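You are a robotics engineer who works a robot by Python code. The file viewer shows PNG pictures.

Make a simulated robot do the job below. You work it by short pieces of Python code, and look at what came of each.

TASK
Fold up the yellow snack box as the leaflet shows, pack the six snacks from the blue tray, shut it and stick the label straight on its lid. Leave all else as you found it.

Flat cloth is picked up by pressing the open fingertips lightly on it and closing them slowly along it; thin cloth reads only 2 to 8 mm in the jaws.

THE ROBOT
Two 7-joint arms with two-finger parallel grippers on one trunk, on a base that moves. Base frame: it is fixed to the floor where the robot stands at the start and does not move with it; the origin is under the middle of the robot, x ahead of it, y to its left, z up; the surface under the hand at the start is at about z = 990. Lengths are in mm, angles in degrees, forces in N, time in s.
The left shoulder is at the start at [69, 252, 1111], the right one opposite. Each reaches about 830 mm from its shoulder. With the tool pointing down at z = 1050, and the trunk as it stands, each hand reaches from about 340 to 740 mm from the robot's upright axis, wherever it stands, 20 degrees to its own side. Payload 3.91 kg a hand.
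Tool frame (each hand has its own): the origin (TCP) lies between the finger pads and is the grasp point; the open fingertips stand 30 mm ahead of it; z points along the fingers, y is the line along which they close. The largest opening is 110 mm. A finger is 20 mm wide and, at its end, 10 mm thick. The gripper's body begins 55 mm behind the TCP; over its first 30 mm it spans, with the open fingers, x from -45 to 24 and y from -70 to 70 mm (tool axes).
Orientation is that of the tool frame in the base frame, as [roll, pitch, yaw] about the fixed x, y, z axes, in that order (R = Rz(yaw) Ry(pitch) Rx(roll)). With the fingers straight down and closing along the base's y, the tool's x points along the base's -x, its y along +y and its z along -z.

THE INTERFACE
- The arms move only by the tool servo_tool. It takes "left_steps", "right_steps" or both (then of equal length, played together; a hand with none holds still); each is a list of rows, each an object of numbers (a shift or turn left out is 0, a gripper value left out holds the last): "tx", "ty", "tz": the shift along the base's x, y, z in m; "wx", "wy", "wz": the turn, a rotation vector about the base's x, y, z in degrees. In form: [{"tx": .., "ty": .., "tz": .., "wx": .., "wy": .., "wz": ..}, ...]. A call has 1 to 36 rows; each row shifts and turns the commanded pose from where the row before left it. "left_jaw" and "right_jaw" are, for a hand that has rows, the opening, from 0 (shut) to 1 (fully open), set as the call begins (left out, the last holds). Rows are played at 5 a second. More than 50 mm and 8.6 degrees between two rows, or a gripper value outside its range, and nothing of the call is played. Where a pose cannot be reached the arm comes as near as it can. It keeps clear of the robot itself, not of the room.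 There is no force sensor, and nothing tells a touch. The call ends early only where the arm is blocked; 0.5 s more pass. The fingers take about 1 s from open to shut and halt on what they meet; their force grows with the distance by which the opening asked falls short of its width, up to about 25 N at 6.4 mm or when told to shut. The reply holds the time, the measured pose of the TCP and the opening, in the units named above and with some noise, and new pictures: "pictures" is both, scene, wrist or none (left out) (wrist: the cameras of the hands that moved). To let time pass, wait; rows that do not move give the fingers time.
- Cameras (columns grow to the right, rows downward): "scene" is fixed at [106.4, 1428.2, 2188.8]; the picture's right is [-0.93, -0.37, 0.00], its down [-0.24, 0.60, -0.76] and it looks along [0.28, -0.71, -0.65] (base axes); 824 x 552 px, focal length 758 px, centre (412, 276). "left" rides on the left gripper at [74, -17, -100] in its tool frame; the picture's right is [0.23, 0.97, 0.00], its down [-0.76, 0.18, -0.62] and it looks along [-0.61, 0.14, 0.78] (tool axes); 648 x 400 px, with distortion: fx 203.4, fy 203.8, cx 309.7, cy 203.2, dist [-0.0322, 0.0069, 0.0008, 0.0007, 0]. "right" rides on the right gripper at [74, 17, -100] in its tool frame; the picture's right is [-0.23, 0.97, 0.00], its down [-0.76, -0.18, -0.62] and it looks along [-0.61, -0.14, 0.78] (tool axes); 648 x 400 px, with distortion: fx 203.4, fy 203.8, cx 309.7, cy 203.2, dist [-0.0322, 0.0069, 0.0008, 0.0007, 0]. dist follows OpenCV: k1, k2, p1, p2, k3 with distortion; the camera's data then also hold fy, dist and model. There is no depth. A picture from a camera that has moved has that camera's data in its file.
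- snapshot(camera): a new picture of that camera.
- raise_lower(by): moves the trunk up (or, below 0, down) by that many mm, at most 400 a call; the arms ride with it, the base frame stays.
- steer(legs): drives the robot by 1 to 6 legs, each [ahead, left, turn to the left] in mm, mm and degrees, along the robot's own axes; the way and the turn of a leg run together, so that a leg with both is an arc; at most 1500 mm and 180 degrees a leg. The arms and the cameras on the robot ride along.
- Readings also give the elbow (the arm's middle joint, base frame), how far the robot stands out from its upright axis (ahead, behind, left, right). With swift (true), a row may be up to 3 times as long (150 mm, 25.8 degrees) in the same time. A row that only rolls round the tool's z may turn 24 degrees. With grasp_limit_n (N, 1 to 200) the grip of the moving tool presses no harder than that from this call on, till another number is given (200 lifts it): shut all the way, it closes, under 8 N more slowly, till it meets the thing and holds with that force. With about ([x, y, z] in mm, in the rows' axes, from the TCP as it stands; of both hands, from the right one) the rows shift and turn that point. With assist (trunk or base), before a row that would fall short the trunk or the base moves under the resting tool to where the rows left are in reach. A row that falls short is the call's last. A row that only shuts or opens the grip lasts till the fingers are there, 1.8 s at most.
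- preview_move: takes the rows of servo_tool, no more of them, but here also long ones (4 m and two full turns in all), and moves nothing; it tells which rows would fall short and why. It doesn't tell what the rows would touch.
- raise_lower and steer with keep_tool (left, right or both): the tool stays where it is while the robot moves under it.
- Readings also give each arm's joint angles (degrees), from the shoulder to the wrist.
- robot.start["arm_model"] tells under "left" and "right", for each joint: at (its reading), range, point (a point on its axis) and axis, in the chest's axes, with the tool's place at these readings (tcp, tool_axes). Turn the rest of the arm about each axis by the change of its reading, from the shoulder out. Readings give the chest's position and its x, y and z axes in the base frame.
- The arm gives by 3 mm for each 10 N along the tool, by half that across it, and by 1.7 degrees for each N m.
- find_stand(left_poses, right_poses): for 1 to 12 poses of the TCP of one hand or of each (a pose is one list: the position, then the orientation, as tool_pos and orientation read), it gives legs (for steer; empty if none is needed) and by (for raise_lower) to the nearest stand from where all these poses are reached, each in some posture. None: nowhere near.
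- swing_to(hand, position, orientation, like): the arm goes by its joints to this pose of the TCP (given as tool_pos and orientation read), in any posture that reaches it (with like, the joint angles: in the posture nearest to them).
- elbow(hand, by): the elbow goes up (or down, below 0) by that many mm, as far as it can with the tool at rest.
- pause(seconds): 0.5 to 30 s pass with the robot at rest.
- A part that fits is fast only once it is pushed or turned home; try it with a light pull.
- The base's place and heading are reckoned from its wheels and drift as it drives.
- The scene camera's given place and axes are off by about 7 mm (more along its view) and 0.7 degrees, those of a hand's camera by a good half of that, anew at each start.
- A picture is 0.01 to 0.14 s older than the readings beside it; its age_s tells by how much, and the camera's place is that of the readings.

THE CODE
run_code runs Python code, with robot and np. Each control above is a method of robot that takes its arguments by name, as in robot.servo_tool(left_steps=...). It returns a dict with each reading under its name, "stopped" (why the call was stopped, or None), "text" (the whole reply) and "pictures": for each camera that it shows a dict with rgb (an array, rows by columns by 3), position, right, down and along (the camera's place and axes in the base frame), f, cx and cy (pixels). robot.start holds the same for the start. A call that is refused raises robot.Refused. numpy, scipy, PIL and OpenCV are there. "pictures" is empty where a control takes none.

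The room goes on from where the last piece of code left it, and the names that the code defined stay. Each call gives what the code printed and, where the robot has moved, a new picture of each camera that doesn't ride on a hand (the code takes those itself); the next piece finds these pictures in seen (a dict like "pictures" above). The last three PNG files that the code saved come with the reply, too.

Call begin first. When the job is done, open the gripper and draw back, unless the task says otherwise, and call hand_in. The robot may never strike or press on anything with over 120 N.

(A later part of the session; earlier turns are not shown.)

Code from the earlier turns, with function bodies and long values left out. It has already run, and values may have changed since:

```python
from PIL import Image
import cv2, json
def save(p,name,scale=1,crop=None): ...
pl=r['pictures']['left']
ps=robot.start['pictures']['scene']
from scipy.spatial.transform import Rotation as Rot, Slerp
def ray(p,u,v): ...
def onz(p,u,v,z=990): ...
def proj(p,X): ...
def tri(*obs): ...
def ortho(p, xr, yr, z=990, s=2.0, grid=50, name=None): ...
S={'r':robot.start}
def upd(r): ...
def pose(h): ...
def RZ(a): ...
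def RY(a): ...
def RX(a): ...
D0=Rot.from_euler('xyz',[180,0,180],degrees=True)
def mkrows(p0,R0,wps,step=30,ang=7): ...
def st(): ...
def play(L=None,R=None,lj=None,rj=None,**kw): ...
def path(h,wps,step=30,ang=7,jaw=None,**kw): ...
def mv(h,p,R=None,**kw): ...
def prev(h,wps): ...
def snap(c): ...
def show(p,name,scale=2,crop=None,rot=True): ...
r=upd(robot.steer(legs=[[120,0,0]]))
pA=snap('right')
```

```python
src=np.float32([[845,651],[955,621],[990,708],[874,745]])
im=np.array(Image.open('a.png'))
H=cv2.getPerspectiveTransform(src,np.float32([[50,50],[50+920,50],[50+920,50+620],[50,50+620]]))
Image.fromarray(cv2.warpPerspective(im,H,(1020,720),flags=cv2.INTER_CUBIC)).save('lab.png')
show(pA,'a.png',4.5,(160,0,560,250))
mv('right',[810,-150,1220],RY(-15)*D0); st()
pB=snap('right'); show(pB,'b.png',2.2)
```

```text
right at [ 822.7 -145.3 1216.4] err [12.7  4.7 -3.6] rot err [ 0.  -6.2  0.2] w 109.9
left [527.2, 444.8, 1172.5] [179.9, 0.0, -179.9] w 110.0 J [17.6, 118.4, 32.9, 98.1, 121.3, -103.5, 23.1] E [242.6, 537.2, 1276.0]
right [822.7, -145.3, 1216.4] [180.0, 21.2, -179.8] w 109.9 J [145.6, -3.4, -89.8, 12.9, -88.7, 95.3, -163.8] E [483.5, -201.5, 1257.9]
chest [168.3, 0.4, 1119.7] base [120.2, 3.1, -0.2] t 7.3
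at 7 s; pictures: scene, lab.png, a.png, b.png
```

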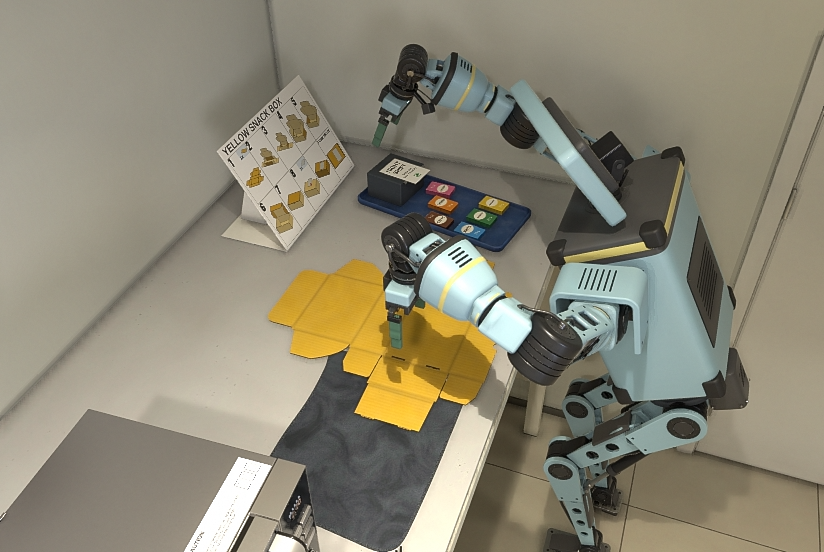

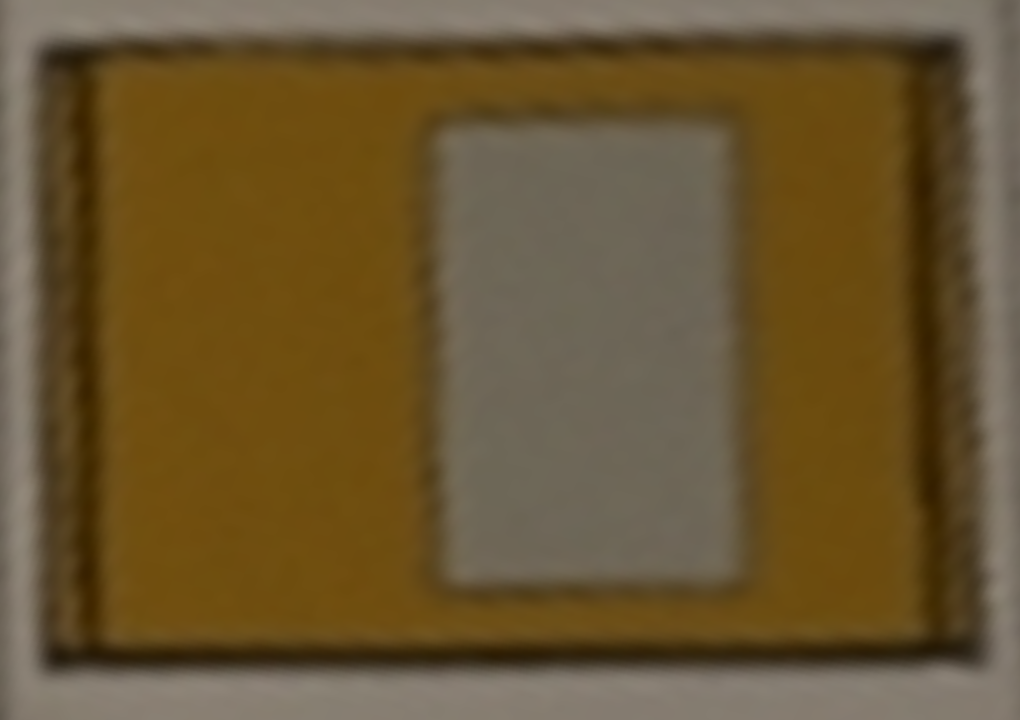

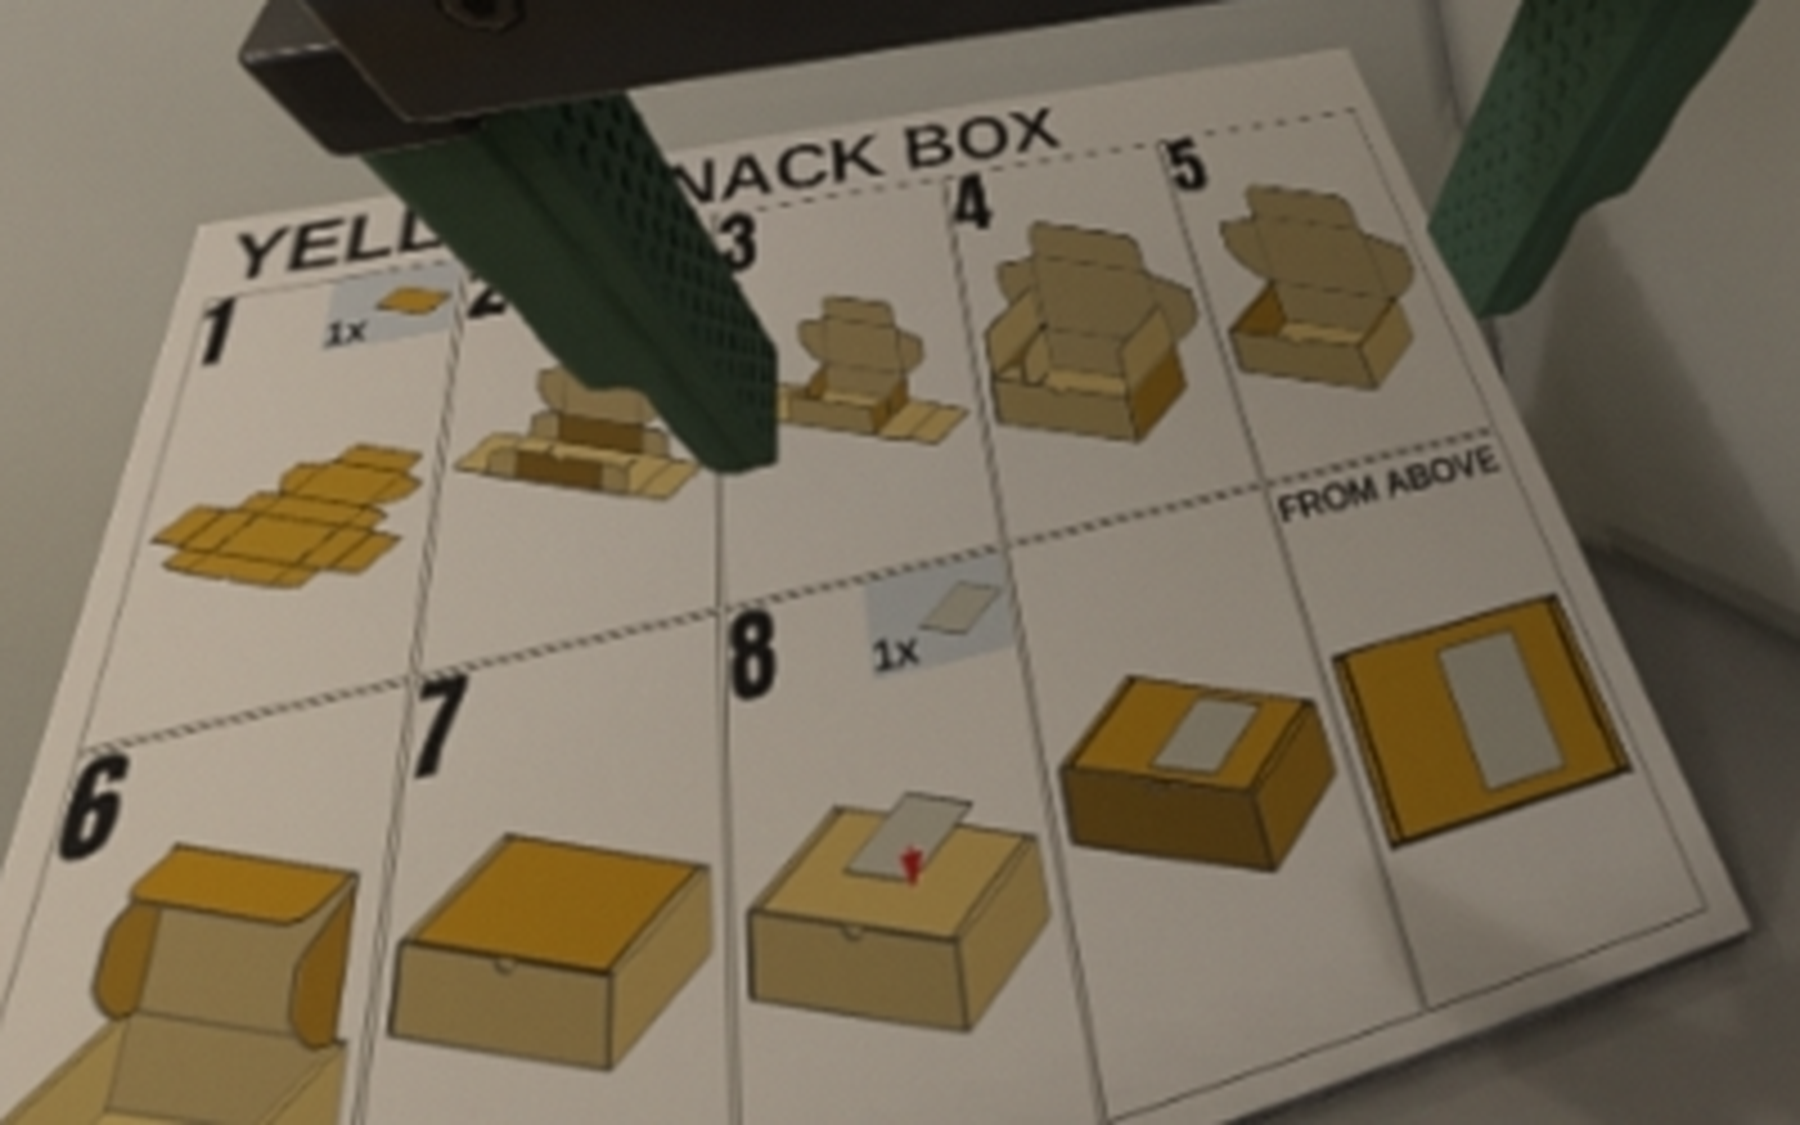

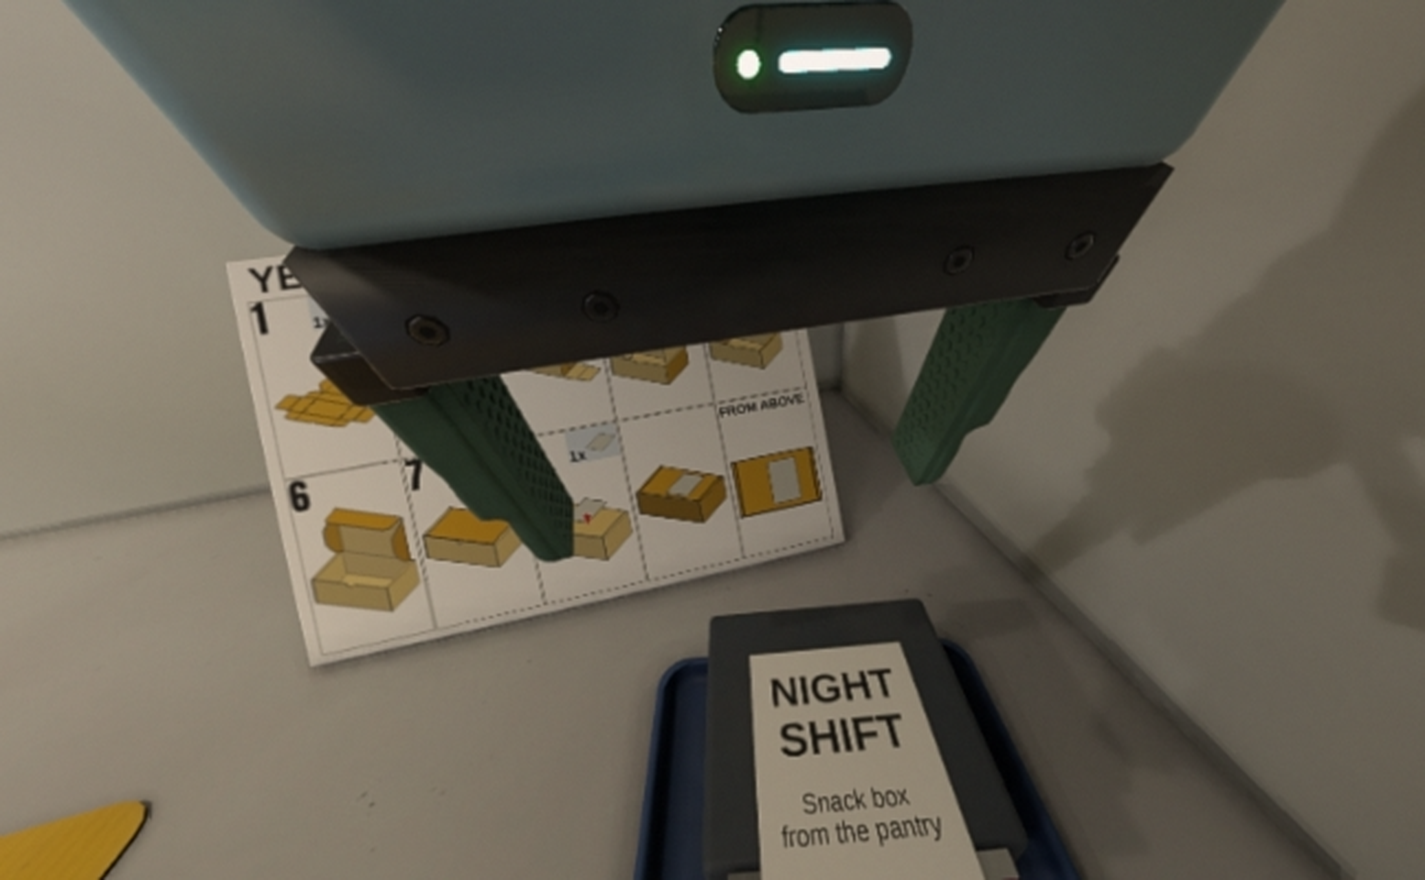

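```python
mv('right',[700,-170,1200],RY(-10)*D0); print(S['r']['text'][:200])
pC=snap('right'); show(pC,'a.png',2.2)
mv('right',[590,-140,1170],RY(-10)*D0)
pD=snap('right'); show(pD,'b.png',2.2)
st()
```

```text
STOPPED stopped in row 5 (right hand): the arm was blocked; the commanded pose is now the measured one
right at [ 722.6 -160.4 1203.2] err [22.6  9.6  3.2] rot err [-0.2 -2.6  0.1] w 109.9
clock: 9.2
left_tool_pos: [525.6, 447.0, 1172.0]
left_orientation: [-180.0, 0.1, -179.9]
left_width: 110.0
left_joint angles: [17.8, 118.5, 33.1, 98.0, 121.4, -103.7, 23.0]
left_elbow: [244.6, 536.0, 
STOPPED stopped in row 2 (right hand): the arm was blocked; the commanded pose is now the measured one
right at [ 719.  -148.2 1201. ] err [129.   -8.2  31. ] rot err [-0.3 -2.6  0.1] w 109.9
left [526.1, 446.6, 1172.5] [179.9, 0.0, -179.9] w 110.0 J [17.8, 118.5, 33.1, 98.0, 121.4, -103.7, 23.0] E [244.6, 536.0, 1272.7]
right [719.0, -148.2, 1201.0] [-179.7, 12.6, -179.8] w 109.9 J [146.5, 20.4, -85.8, 64.3, -81.4, 104.6, -134.5] E [473.2, -341.5, 1260.0]
chest [168.8, -0.1, 1117.3] base [120.3, 3.1, -0.2] t 10.7
at 11 s; pictures: scene, a.png, b.png
```

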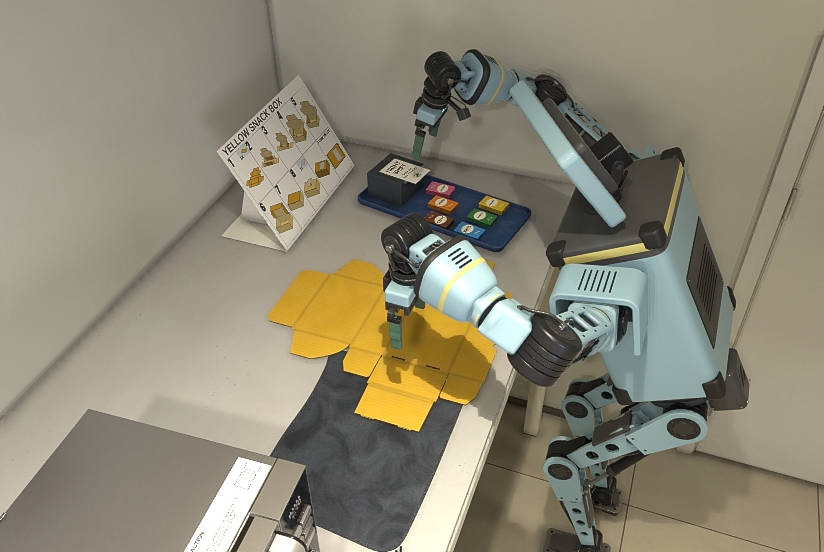

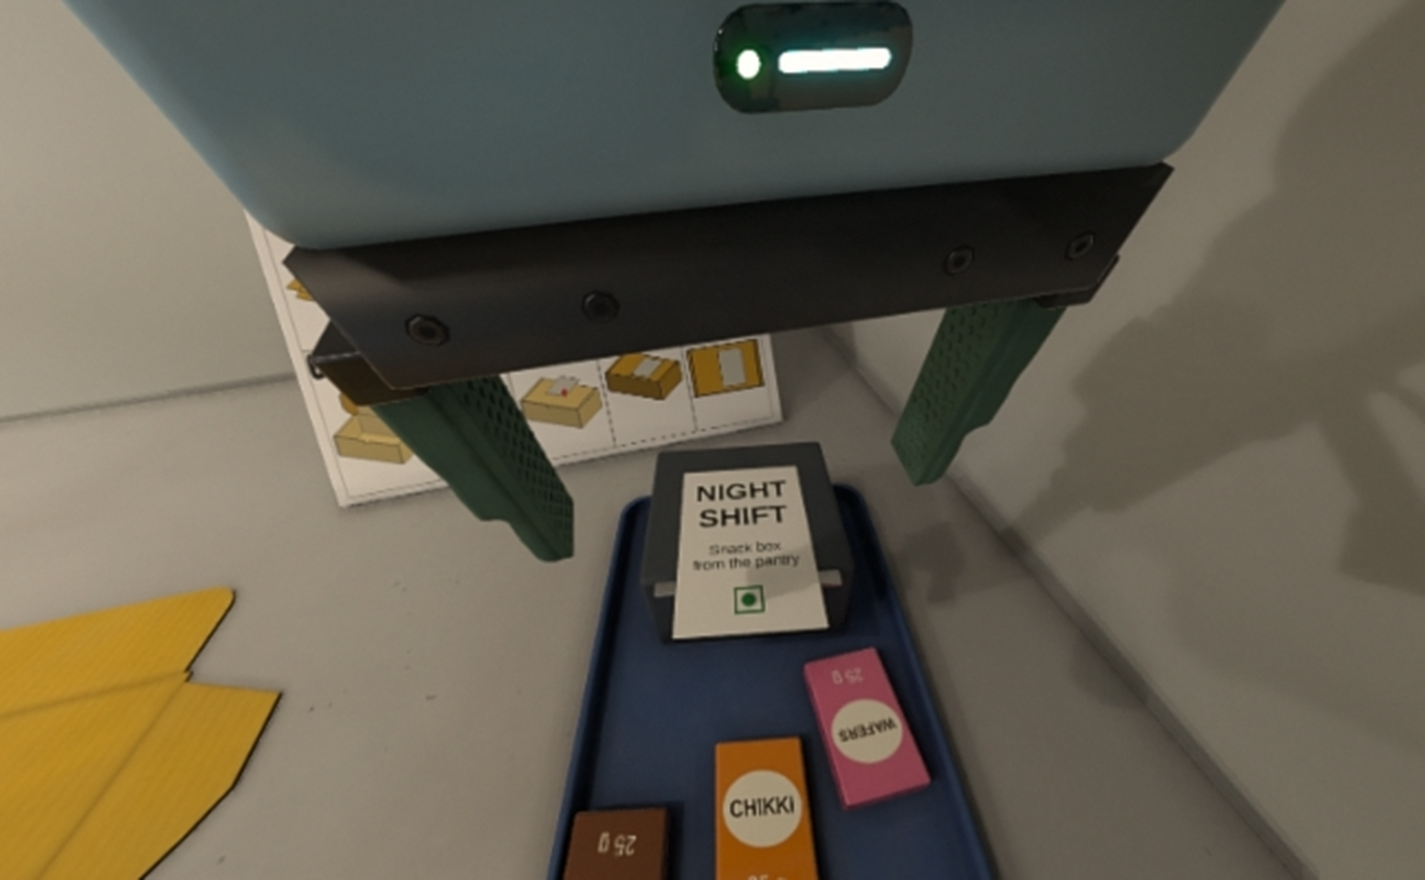

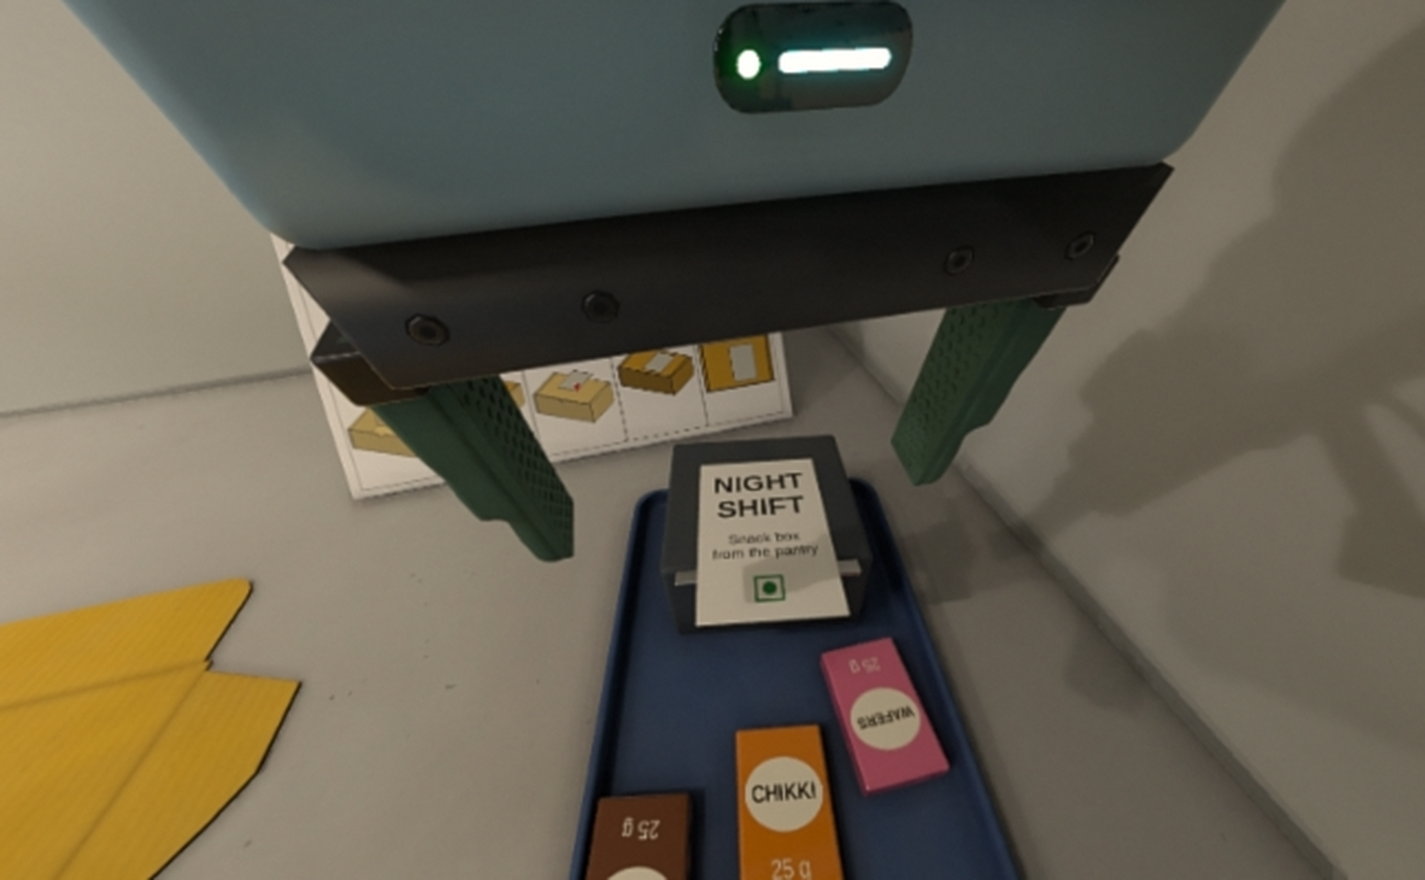

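```python
class Blocked(Exception): pass
_play0=play
def play(L=None,R=None,lj=None,rj=None,**kw):
    ok=_play0(L,R,lj,rj,**kw)
    if not ok:
        st(); raise Blocked()
    return True
# wall line
for u,v in [(960,462),(1180,700),(1320,860)]:
    print('wall',onz(pD,648-u/2.2,400-v/2.2))
print('oven base',onz(pl,1040/2,450/2),onz(pl,925/2,535/2))
print('oven corner',tri((ps,305,466),(pl,1051/2,452/2)))
print(onz(ps,89,409,1200),onz(ps,305,466,1200))
pl2=snap('left'); show(pl2,'a.png',2.2)
```

```text
wall [ 880.5 -383.2  990. ]
wall [ 666.7 -389.9  990. ]
wall [ 597.5 -387.7  990. ]
oven base [513.2 901.  990. ] [664.6 886.1 990. ]
oven corner (array([ 513.7,  779.9, 1088.8]), [53.75296673520202, 53.75296673520225])
[ 914.1  861.6 1200. ] [ 524.8  829.1 1200. ]
at 11 s; pictures: a.png
```

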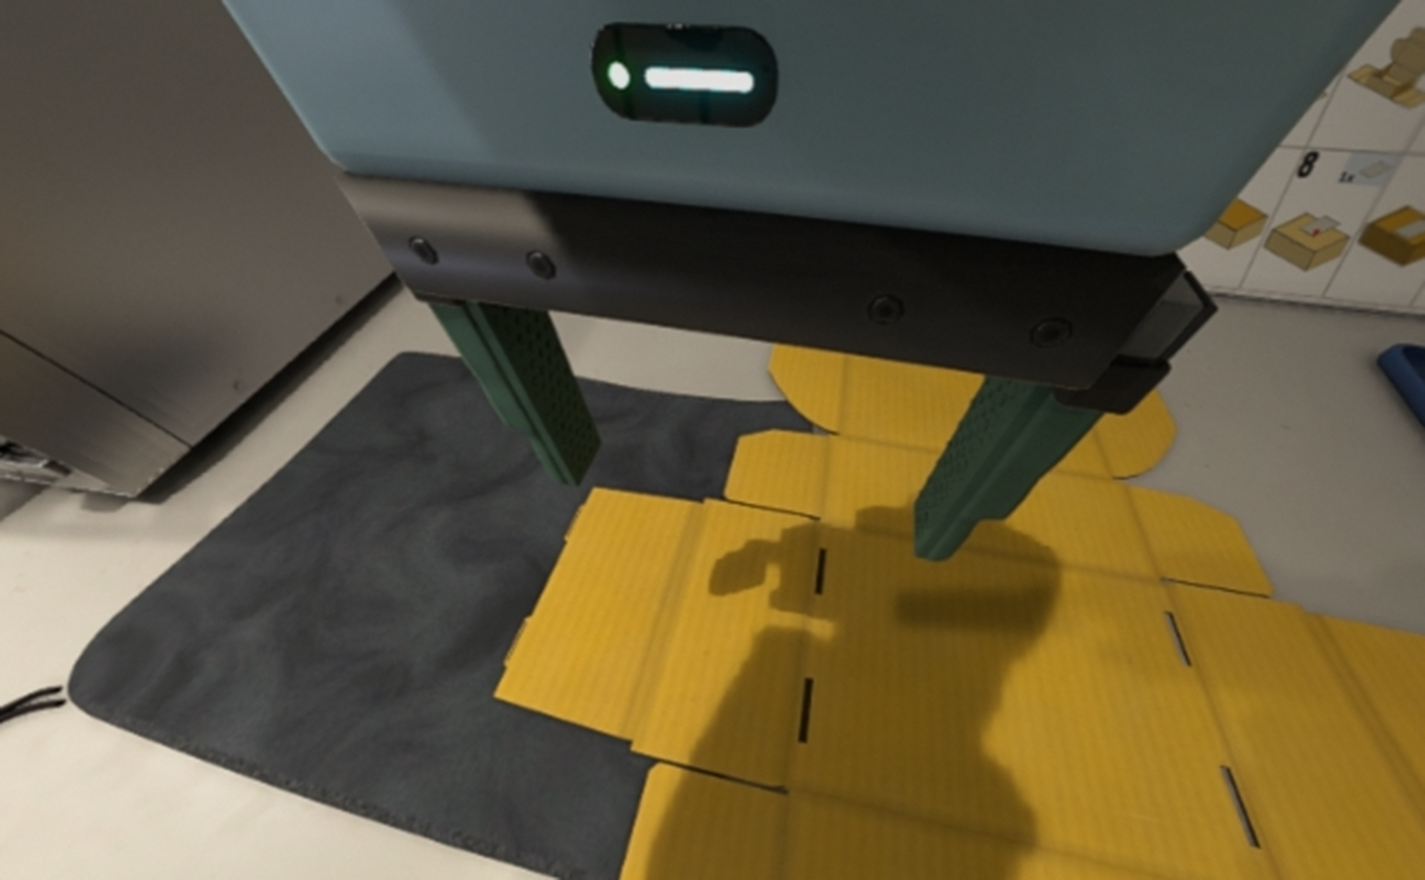

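```python
mv('left',[540,250,1190],D0); st()
r=upd(robot.steer(legs=[[0,150,0]])); print(r['stopped']); st()
r=upd(robot.steer(legs=[[-70,145,0]])); print(r['stopped']); st()
```

```text
left at [ 538.9  249.2 1187.3] err [-1.1 -0.8 -2.7] rot err [0.2 0.  0.1] w 110.0
left [538.9, 249.2, 1187.3] [179.8, 0.0, -179.9] w 110.0 J [4.6, 138.5, 51.5, 103.3, 135.3, -93.1, 46.4] E [311.3, 455.6, 1340.7]
right [719.1, -149.7, 1201.0] [-179.7, 12.6, -179.8] w 109.9 J [146.5, 20.4, -85.8, 64.2, -81.4, 104.6, -134.6] E [473.2, -341.5, 1260.0]
chest [169.0, -0.6, 1116.8] base [120.3, 3.1, -0.2] t 12.5
None
left [538.6, 397.3, 1189.0] [179.8, 0.0, 179.9] w 110.0 J [4.6, 138.4, 51.5, 103.2, 135.4, -93.0, 46.3] E [310.2, 605.8, 1343.2]
right [717.2, -3.4, 1201.6] [-179.7, 12.6, 180.0] w 109.9 J [146.5, 20.4, -85.8, 64.2, -81.4, 104.6, -134.5] E [469.1, -191.8, 1259.2]
chest [168.5, 148.8, 1118.0] base [114.6, 151.2, -0.3] t 14.5
None
left [472.5, 538.4, 1187.9] [179.9, 0.0, 179.7] w 110.0 J [4.6, 138.4, 51.5, 103.2, 135.4, -93.0, 46.3] E [247.9, 747.2, 1342.1]
right [649.3, 138.9, 1201.3] [-179.7, 12.4, 179.7] w 109.9 J [146.5, 20.4, -85.8, 64.3, -81.4, 104.6, -134.5] E [397.0, -49.4, 1257.4]
chest [99.9, 291.8, 1117.2] base [47.8, 297.1, -0.2] t 16.6
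at 17 s; pictures: scene
```

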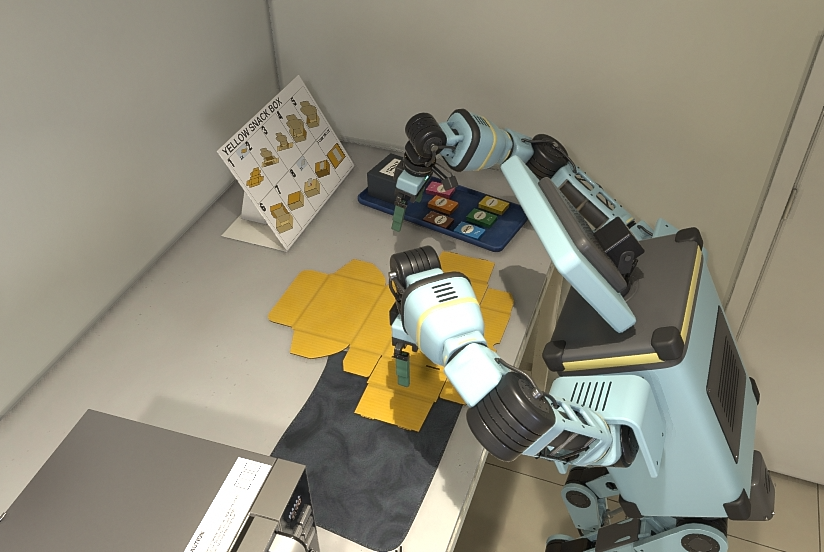

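```python
from scipy.optimize import least_squares
AM=robot.start['arm_model']
def chest():
    r=S['r']; return np.array(r['chest position']),np.array(r['chest axes']).T
def fk(h,q,ch=None):
    m=AM[h]; c,A=ch or chest()
    R=np.eye(3); t=np.zeros(3); pts=[]
    for i in range(7):
        p=np.array(m['point'][i]); pts.append(c+A@(R@p+t))
        a=np.array(m['axis'][i]); a=a/np.linalg.norm(a)
        Ri=Rot.from_rotvec(a*np.radians(q[i]-m['at'][i])).as_matrix()
        t=R@(p-Ri@p)+t; R=R@Ri
    return c+A@(R@np.array(m['tcp'])+t), A@R@np.array(m['tool_axes']).T, np.array(pts)
for h in('left','right'):
    p,R,pts=fk(h,S['r'][h+'_joint angles']); print(p,Rot.from_matrix(R).as_euler('xyz',degrees=True),S['r'][h+'_tool_pos'],S['r'][h+'_orientation']);print(pts)
r=upd(robot.raise_lower(by=100)); print(r['text'])
```

```text
[ 472.4  538.8 1187.8] [180.   -0.  179.7] [472.5, 538.4, 1187.9] [179.9, 0.0, 179.7]
[[ 118.4  473.7 1107.6]
 [ 118.8  543.7 1107.6]
 [ 150.2  609.8 1175.5]
 [ 247.   746.2 1340.4]
 [ 329.   690.2 1366.9]
 [ 472.4  538.7 1377.8]
 [ 472.4  538.7 1322.9]]
[ 648.8  138.5 1199.9] [-179.8   12.4  179.7] [649.3, 138.9, 1201.3] [-179.7, 12.4, 179.7]
[[ 116.3  109.7 1107.3]
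 [ 115.9   39.7 1107.3]
 [ 198.9    4.4 1150.3]
 [ 400.8  -49.9 1257.1]
 [ 479.9   -4.1 1304.1]
 [ 607.9  139.5 1385.5]
 [ 619.8  139.2 1331.8]]
clock: 18.4
left_tool_pos: [473.8, 539.5, 1287.4]
left_orientation: [179.8, 0.1, 179.7]
left_width: 110.0
left_joint angles: [-7.1, 145.1, 42.3, 97.8, 138.6, -87.2, 38.8]
left_elbow: [219.5, 718.9, 1468.2]
right_tool_pos: [650.9, 141.6, 1298.7]
right_orientation: [-179.6, 12.4, 179.6]
right_width: 109.9
right_joint angles: [129.4, 15.3, -80.4, 53.4, -89.6, 106.0, -141.1]
right_elbow: [380.6, -17.7, 1350.2]
trunk travel left (down, up): [-472.0, 42.0]
robot x, y, heading: [47.7, 297.6, -0.2]
stands out: [635.0, 280.0, 507.0, 385.0]
chest position: [63.6, 293.8, 1223.9]
chest axes: [[0.9575, -0.0054, -0.2883], [0.0056, 1.0, -0.0001], [0.2883, -0.0015, 0.9575]]
at 18 s; pictures: scene
```

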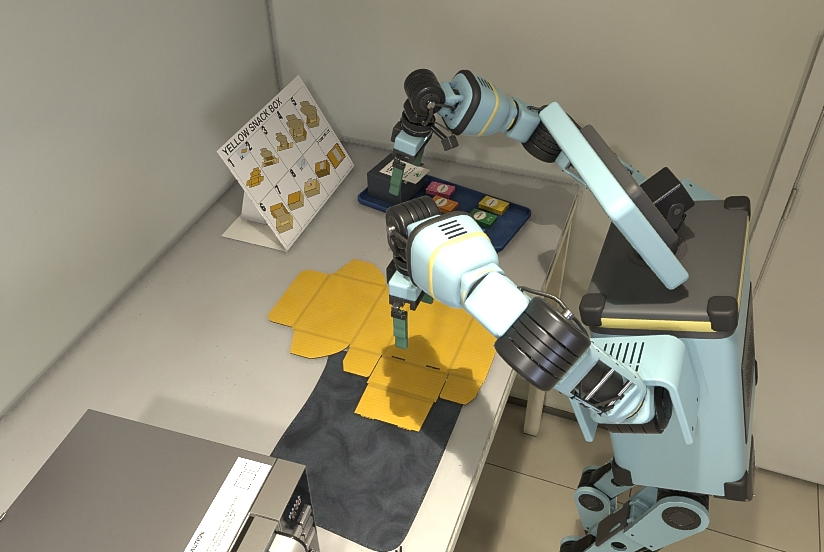

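```python
mv('left',[470,420,1130],D0,step=25)
mv('right',[470,170,1130],D0,step=25); st()
pl=snap('left'); pr=snap('right')
ortho(pl,(320,720),(120,640),s=2.6,name='o2.png')
ortho(pr,(320,720),(-20,500),s=2.6,name='o3.png')
```

```text
left at [ 467.4  422.2 1128.6] err [-2.6  2.2 -1.4] rot err [-0.3  0.2 -0.1] w 110.0
right at [ 468.7  169.9 1133.7] err [-1.3 -0.1  3.7] rot err [ 0.1 -0.1  0.1] w 109.9
left [466.7, 422.5, 1131.1] [-179.7, -0.1, 179.9] w 110.0 J [-42.9, 146.7, 71.1, 110.3, 113.5, -80.4, 71.1] E [340.3, 702.1, 1359.1]
right [468.7, 169.9, 1133.7] [179.9, 0.1, -179.9] w 109.9 J [120.9, 33.6, -88.9, 108.8, -75.8, 94.5, -104.5] E [362.8, -118.0, 1291.7]
chest [64.3, 293.1, 1223.0] base [47.6, 297.6, -0.2] t 23.7
at 24 s; pictures: scene, o2.png, o3.png
```

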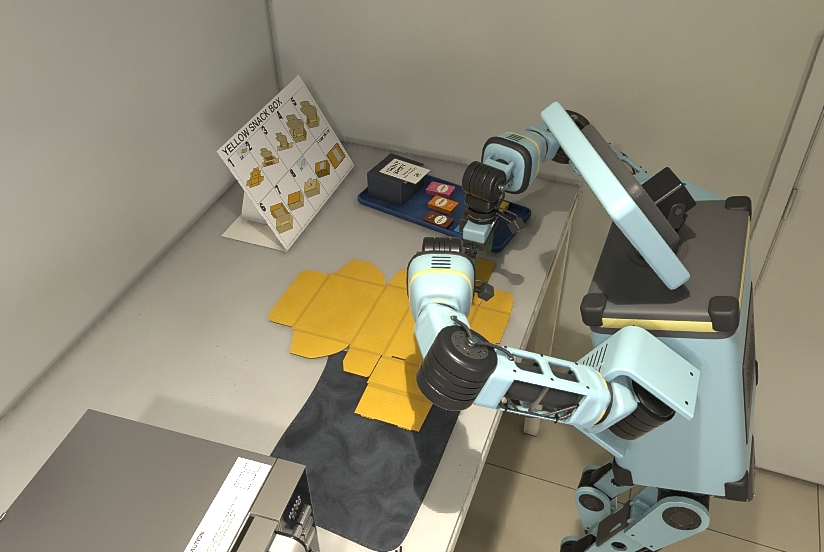

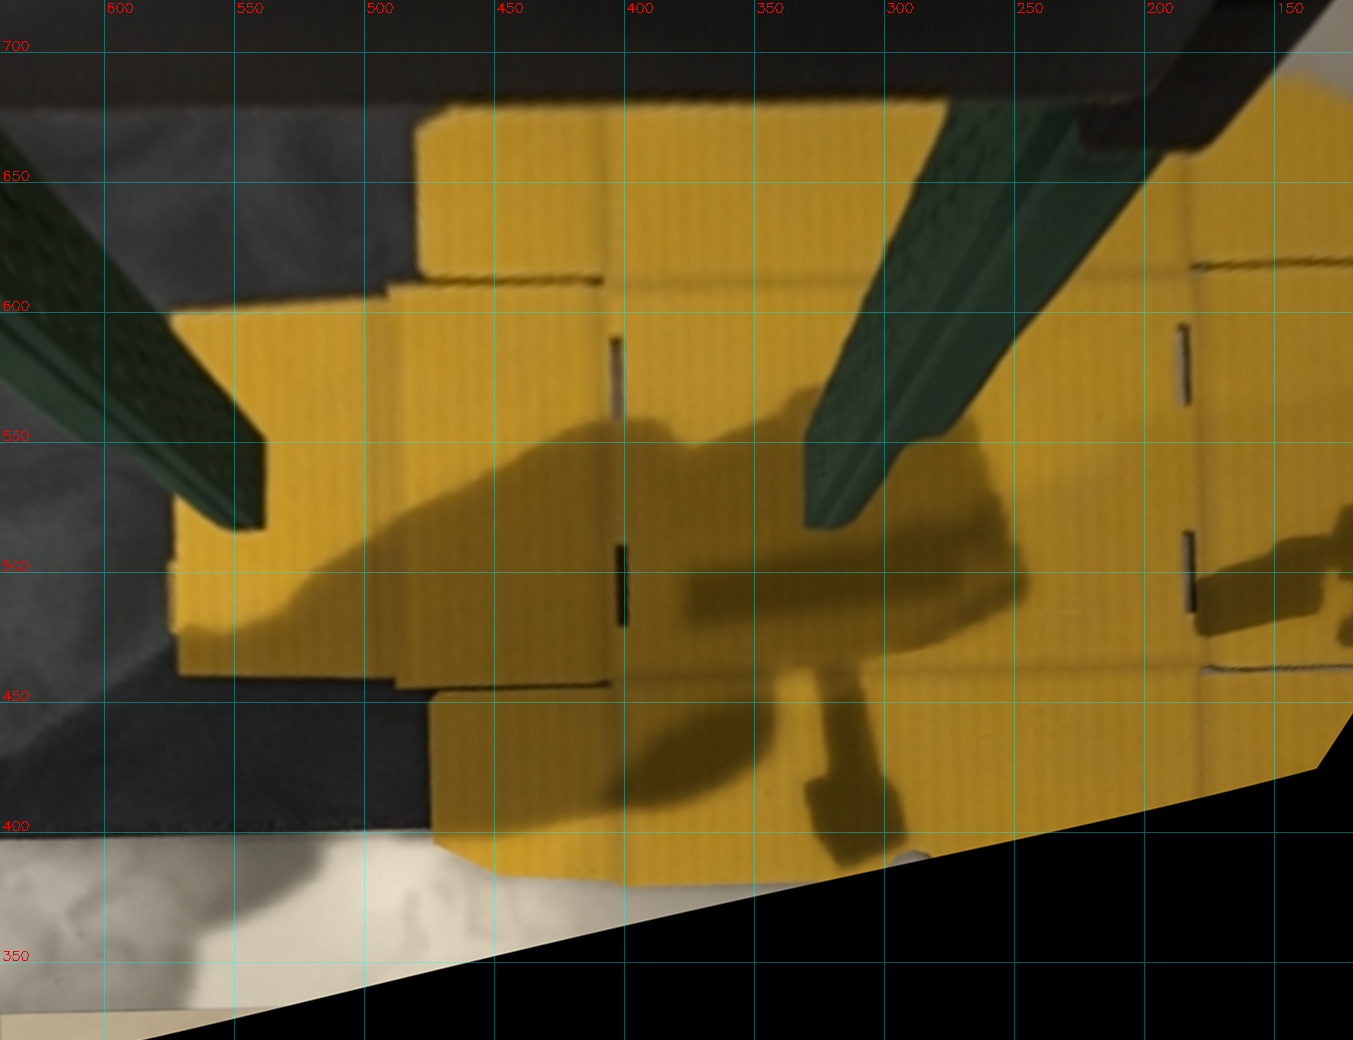

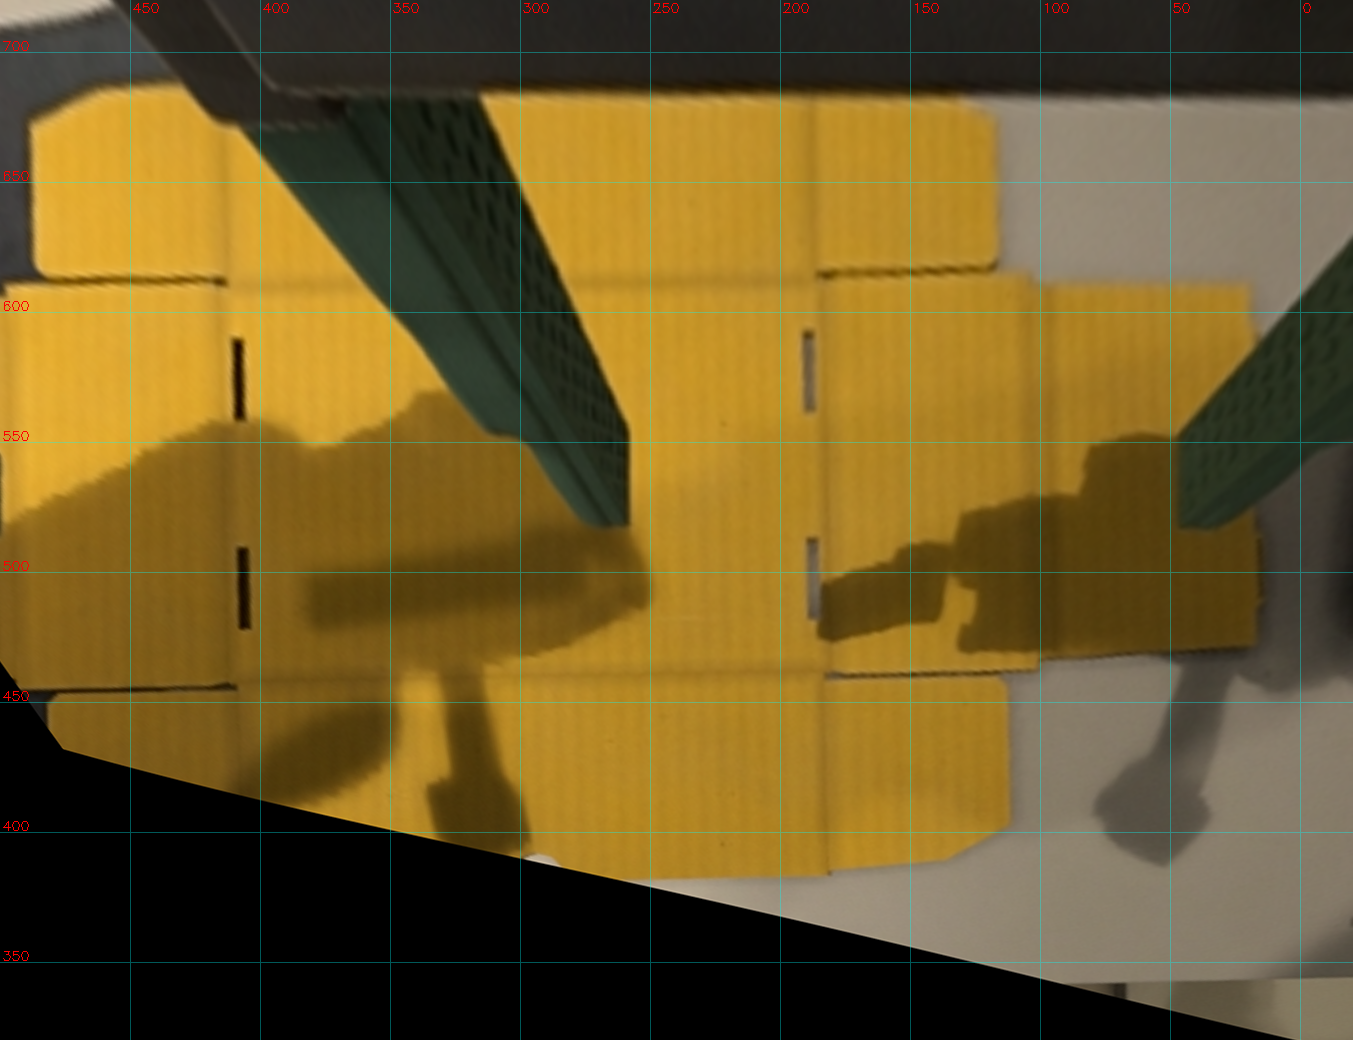

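```python
qr=S['r']['right_joint angles']
p,R,pts=fk('left',qr); print(p,Rot.from_matrix(R).as_euler('xyz',degrees=True),pts[3])
def ik(h,p,R,q0,w=0.02,ch=None):
    lo,hi=np.array(AM[h]['range']).T; q0=np.clip(np.array(q0,float),lo+1,hi-1); Rm=R.as_matrix()
    def f(q):
        pp,RR,_=fk(h,q,ch); return np.r_[pp-p,3*Rot.from_matrix(RR@Rm.T).as_rotvec(degrees=True),w*(q-q0)]
    s=least_squares(f,q0,bounds=(lo,hi)); return s.x,np.linalg.norm(s.fun[:6])
q1=np.array(S['r']['left_joint angles'])
q2,e=ik('left',np.array([470,470,1280.]),D0,qr); print(q2,e)
q1,e=ik('left',np.array([470,470,1280.]),D0,q1); print(q1,e)
for t in np.linspace(0,1,9):
    p,R,pts=fk('left',q1*(1-t)+q2*t); print(p,pts[3],pts[5])
```

```text
[ 471.4  412.2 1131.9] [-179.9   -0.   179.3] [ 370.4  702.5 1290.1]
[ 133.6   37.1  -81.3   97.7  -63.9  110.6 -112.6] 0.0039060084473763845
[-31.4 143.2  78.1  97.7 124.8 -99.4  60.6] 0.004758965291841692
[ 470.  470. 1280.] [ 301.3  719.5 1402.6] [ 469.9  470.  1470. ]
[ 567.2  604.7 1372.6] [ 207.7  783.  1417. ] [ 440.2  604.6 1513.9]
[ 574.1  756.8 1476.5] [ 129.6  833.7 1379.4] [ 389.2  736.1 1515. ]
[ 537.8  843.6 1520.9] [  93.7  866.4 1308.1] [ 356.   831.2 1467. ]
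[ 520.9  822.5 1509.8] [ 111.4  877.6 1234.5] [ 370.5  864.6 1401.6]
[ 517.3  700.4 1471.4] [ 173.2  866.1 1190.9] [ 425.6  827.8 1364.4]
[ 491.3  543.2 1404.3] [ 252.4  833.4 1198.1] [ 481.4  731.2 1378. ]
[ 461.8  452.1 1313.3] [ 315.7  783.3 1257. ] [ 498.5  600.7 1425.8]
[ 470.  470. 1280.] [ 336.4  720.8 1349.5] [ 469.9  470.  1470. ]
at 24 s; pictures: none, as the robot has not moved
```

```python
mv('left',[440,400,1290],D0,step=25)
q2,e=ik('left',np.array([440,400,1290.]),D0,[133.6,37.1,-81.3,97.7,-63.9,110.6,-112.6]); print(q2,e)
q1=np.array(S['r']['left_joint angles'])
for t in np.linspace(0,1,7):
    p,R,pts=fk('left',q1*(1-t)+q2*t); print(p,pts[3],pts[5])
r=upd(robot.swing_to(hand='left',position=[440,400,1290],orientation=[180,0,180],like=[float(x) for x in q2])); print(r['stopped']); st()
```

```text
left at [ 458.   413.4 1187. ] err [  18.    13.4 -103. ] rot err [-0.3 -0.   0.3] w 110.0
[ 136.5   28.2  -80.4   98.   -59.7  108.1 -102.7] 0.0017615971510358869
[ 457.6  412.4 1187.1] [ 354.   701.5 1337.8] [ 457.5  413.5 1377.1]
[ 599.2  581.8 1336.1] [ 223.9  794.7 1388.5] [ 447.   590.3 1449.5]
[ 574.8  757.2 1471.6] [ 119.9  858.  1326.6] [ 386.1  763.1 1450.8]
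[ 528.2  776.9 1480.7] [ 120.   877.2 1217.2] [ 381.1  837.7 1377. ]
[ 503.9  612.3 1440.9] [ 218.5  847.3 1165.1] [ 455.7  770.2 1346.8]
[ 442.5  422.  1354.4] [ 327.7  774.7 1227.8] [ 497.4  594.5 1412.2]
[ 440.  400. 1290.] [ 351.5  674.6 1370.3] [ 439.9  400.  1480. ]
Traceback (most recent call last):
  File "code14", line 7, in <module>
    r=upd(robot.swing_to(hand='left',position=[440,400,1290],orientation=[180,0,180],like=[float(x) for x in q2])); print(r['stopped']); st()
          ~~~~~~~~~~~~~~^^^^^^^^^^^^^^^^^^^^^^^^^^^^^^^^^^^^^^^^^^^^^^^^^^^^^^^^^^^^^^^^^^^^^^^^^^^^^^^^^^^^^^^^^
Refused: it found no way there; nothing moved
at 25 s; pictures: scene
```

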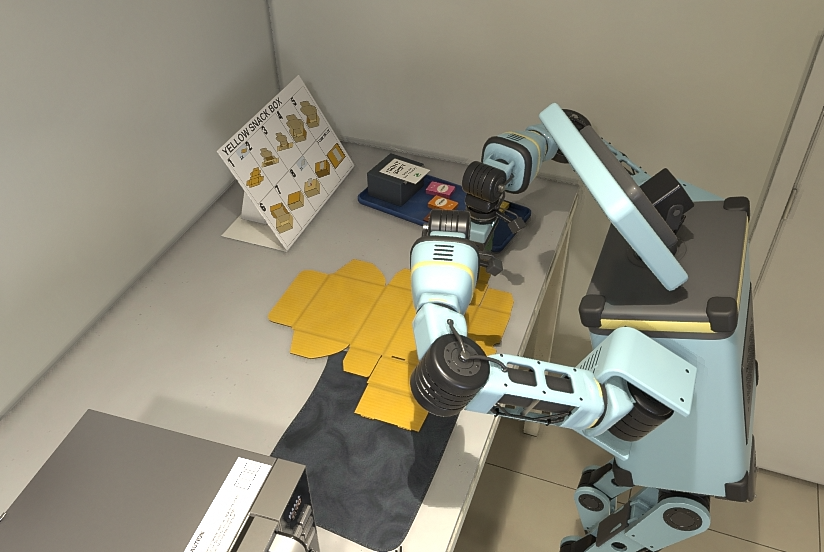

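```python
print(S['r']['text'][:300])
def swing_q(h,q):
    p,R,pts=fk(h,q)
    r=upd(robot.swing_to(hand=h,position=[float(x) for x in p],orientation=[float(x) for x in Rot.from_matrix(R).as_euler('xyz',degrees=True)],like=[float(x) for x in q]))
    print(r['stopped'],r[h+'_tool_pos'],r[h+'_joint angles'],r[h+'_elbow'])
q1=np.array(S['r']['left_joint angles'])
q2,e=ik('left',np.array([470,470,1230.]),D0,[133.6,37.1,-81.3,97.7,-63.9,110.6,-112.6]); print(q2,e)
qs=[q1*(1-t)+q2*t+np.array([0,0,0,15*np.sin(np.pi*t),0,0,0]) for t in (0.25,0.5,0.75,1)]
for q in qs:
    p,R,pts=fk('left',q); print(q,p,pts[3],pts[5])
for q in qs: swing_q('left',q)
```

```text
clock: 25.3
left_tool_pos: [458.0, 413.4, 1187.0]
left_orientation: [-179.7, 0.0, -179.7]
left_width: 110.0
left_joint angles: [-48.1, 146.6, 88.4, 107.7, 113.5, -94.8, 75.7]
left_elbow: [353.8, 702.2, 1336.0]
left hand out of reach, approached as far as the arm can: row 3 (row 3: joint 2 at its end
[ 129.8   39.6  -83.   103.9  -67.1  106.  -111.1] 0.0016721058558112386
[ -3.6 119.9  45.6 117.4  68.3 -44.6  29. ] [ 578.7  595.3 1358.5] [ 172.   822.3 1380. ] [ 401.2  619.8 1421.6]
[ 40.8  93.1   2.7 120.8  23.2   5.6 -17.7] [ 495.3  630.5 1432.1] [ 107.   877.  1245.1] [ 359.1  743.4 1362.8]
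[ 85.3  66.4 -40.1 115.5 -22.   55.8 -64.4] [ 422.7  479.5 1330.7] [ 236.   841.2 1180.3] [ 437.4  668.8 1338.2]
[ 129.8   39.6  -83.   103.9  -67.1  106.  -111.1] [ 470.  470. 1230.] [ 339.2  732.8 1324.5] [ 469.9  470.  1420. ]
None [579.9, 595.0, 1358.8] [-2.7, 120.7, 43.5, 117.5, 67.9, -43.5, 30.2] [168.8, 821.5, 1389.2]
Traceback (most recent call last):
  File "code15", line 12, in <module>
    for q in qs: swing_q('left',q)
                 ~~~~~~~^^^^^^^^^^
  File "code15", line 5, in swing_q
    r=upd(robot.swing_to(hand=h,position=[float(x) for x in p],orientation=[float(x) for x in Rot.from_matrix(R).as_euler('xyz',degrees=True)],like=[float(x) for x in q]))
          ~~~~~~~~~~~~~~^^^^^^^^^^^^^^^^^^^^^^^^^^^^^^^^^^^^^^^^^^^^^^^^^^^^^^^^^^^^^^^^^^^^^^^^^^^^^^^^^^^^^^^^^^^^^^^^^^^^^^^^^^^^^^^^^^^^^^^^^^^^^^^^^^^^^^^^^^^^^^^^^^
Refused: it found no way there; nothing moved
at 28 s; pictures: scene
```

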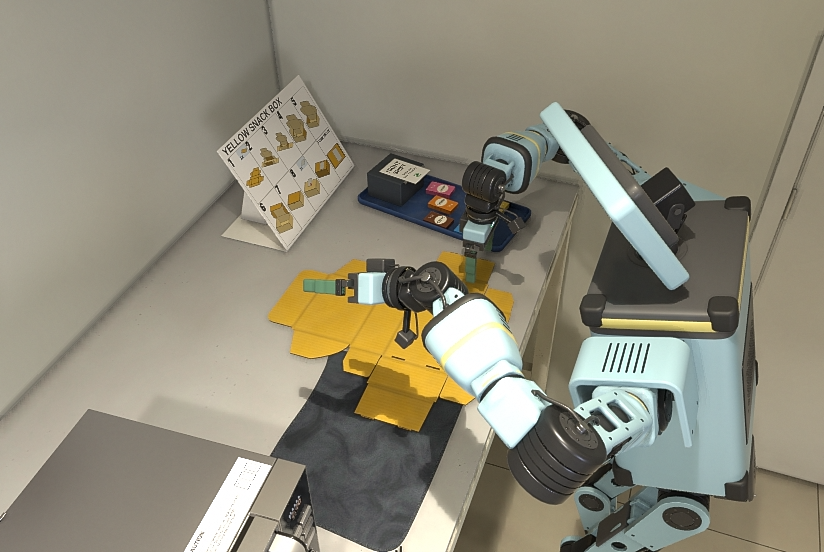

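```python
for q in (qs[3],qs[2]):
    try:
        swing_q('left',q); break
    except robot.Refused as e: print(e)
st()
```

```text
None [470.9, 469.8, 1234.3] [126.6, 39.4, -81.0, 103.5, -68.5, 106.8, -110.9] [340.4, 731.7, 1322.8]
left [470.9, 469.8, 1234.3] [-179.8, 0.1, -180.0] w 110.0 J [126.6, 39.4, -81.0, 103.5, -68.5, 106.8, -110.9] E [340.4, 731.7, 1322.8]
right [468.7, 170.0, 1133.6] [179.9, 0.0, -179.9] w 109.9 J [120.4, 33.5, -89.6, 108.6, -76.0, 93.9, -104.8] E [364.7, -118.9, 1294.9]
chest [61.6, 293.6, 1227.1] base [47.6, 297.6, -0.2] t 33.7
at 34 s; pictures: scene
```

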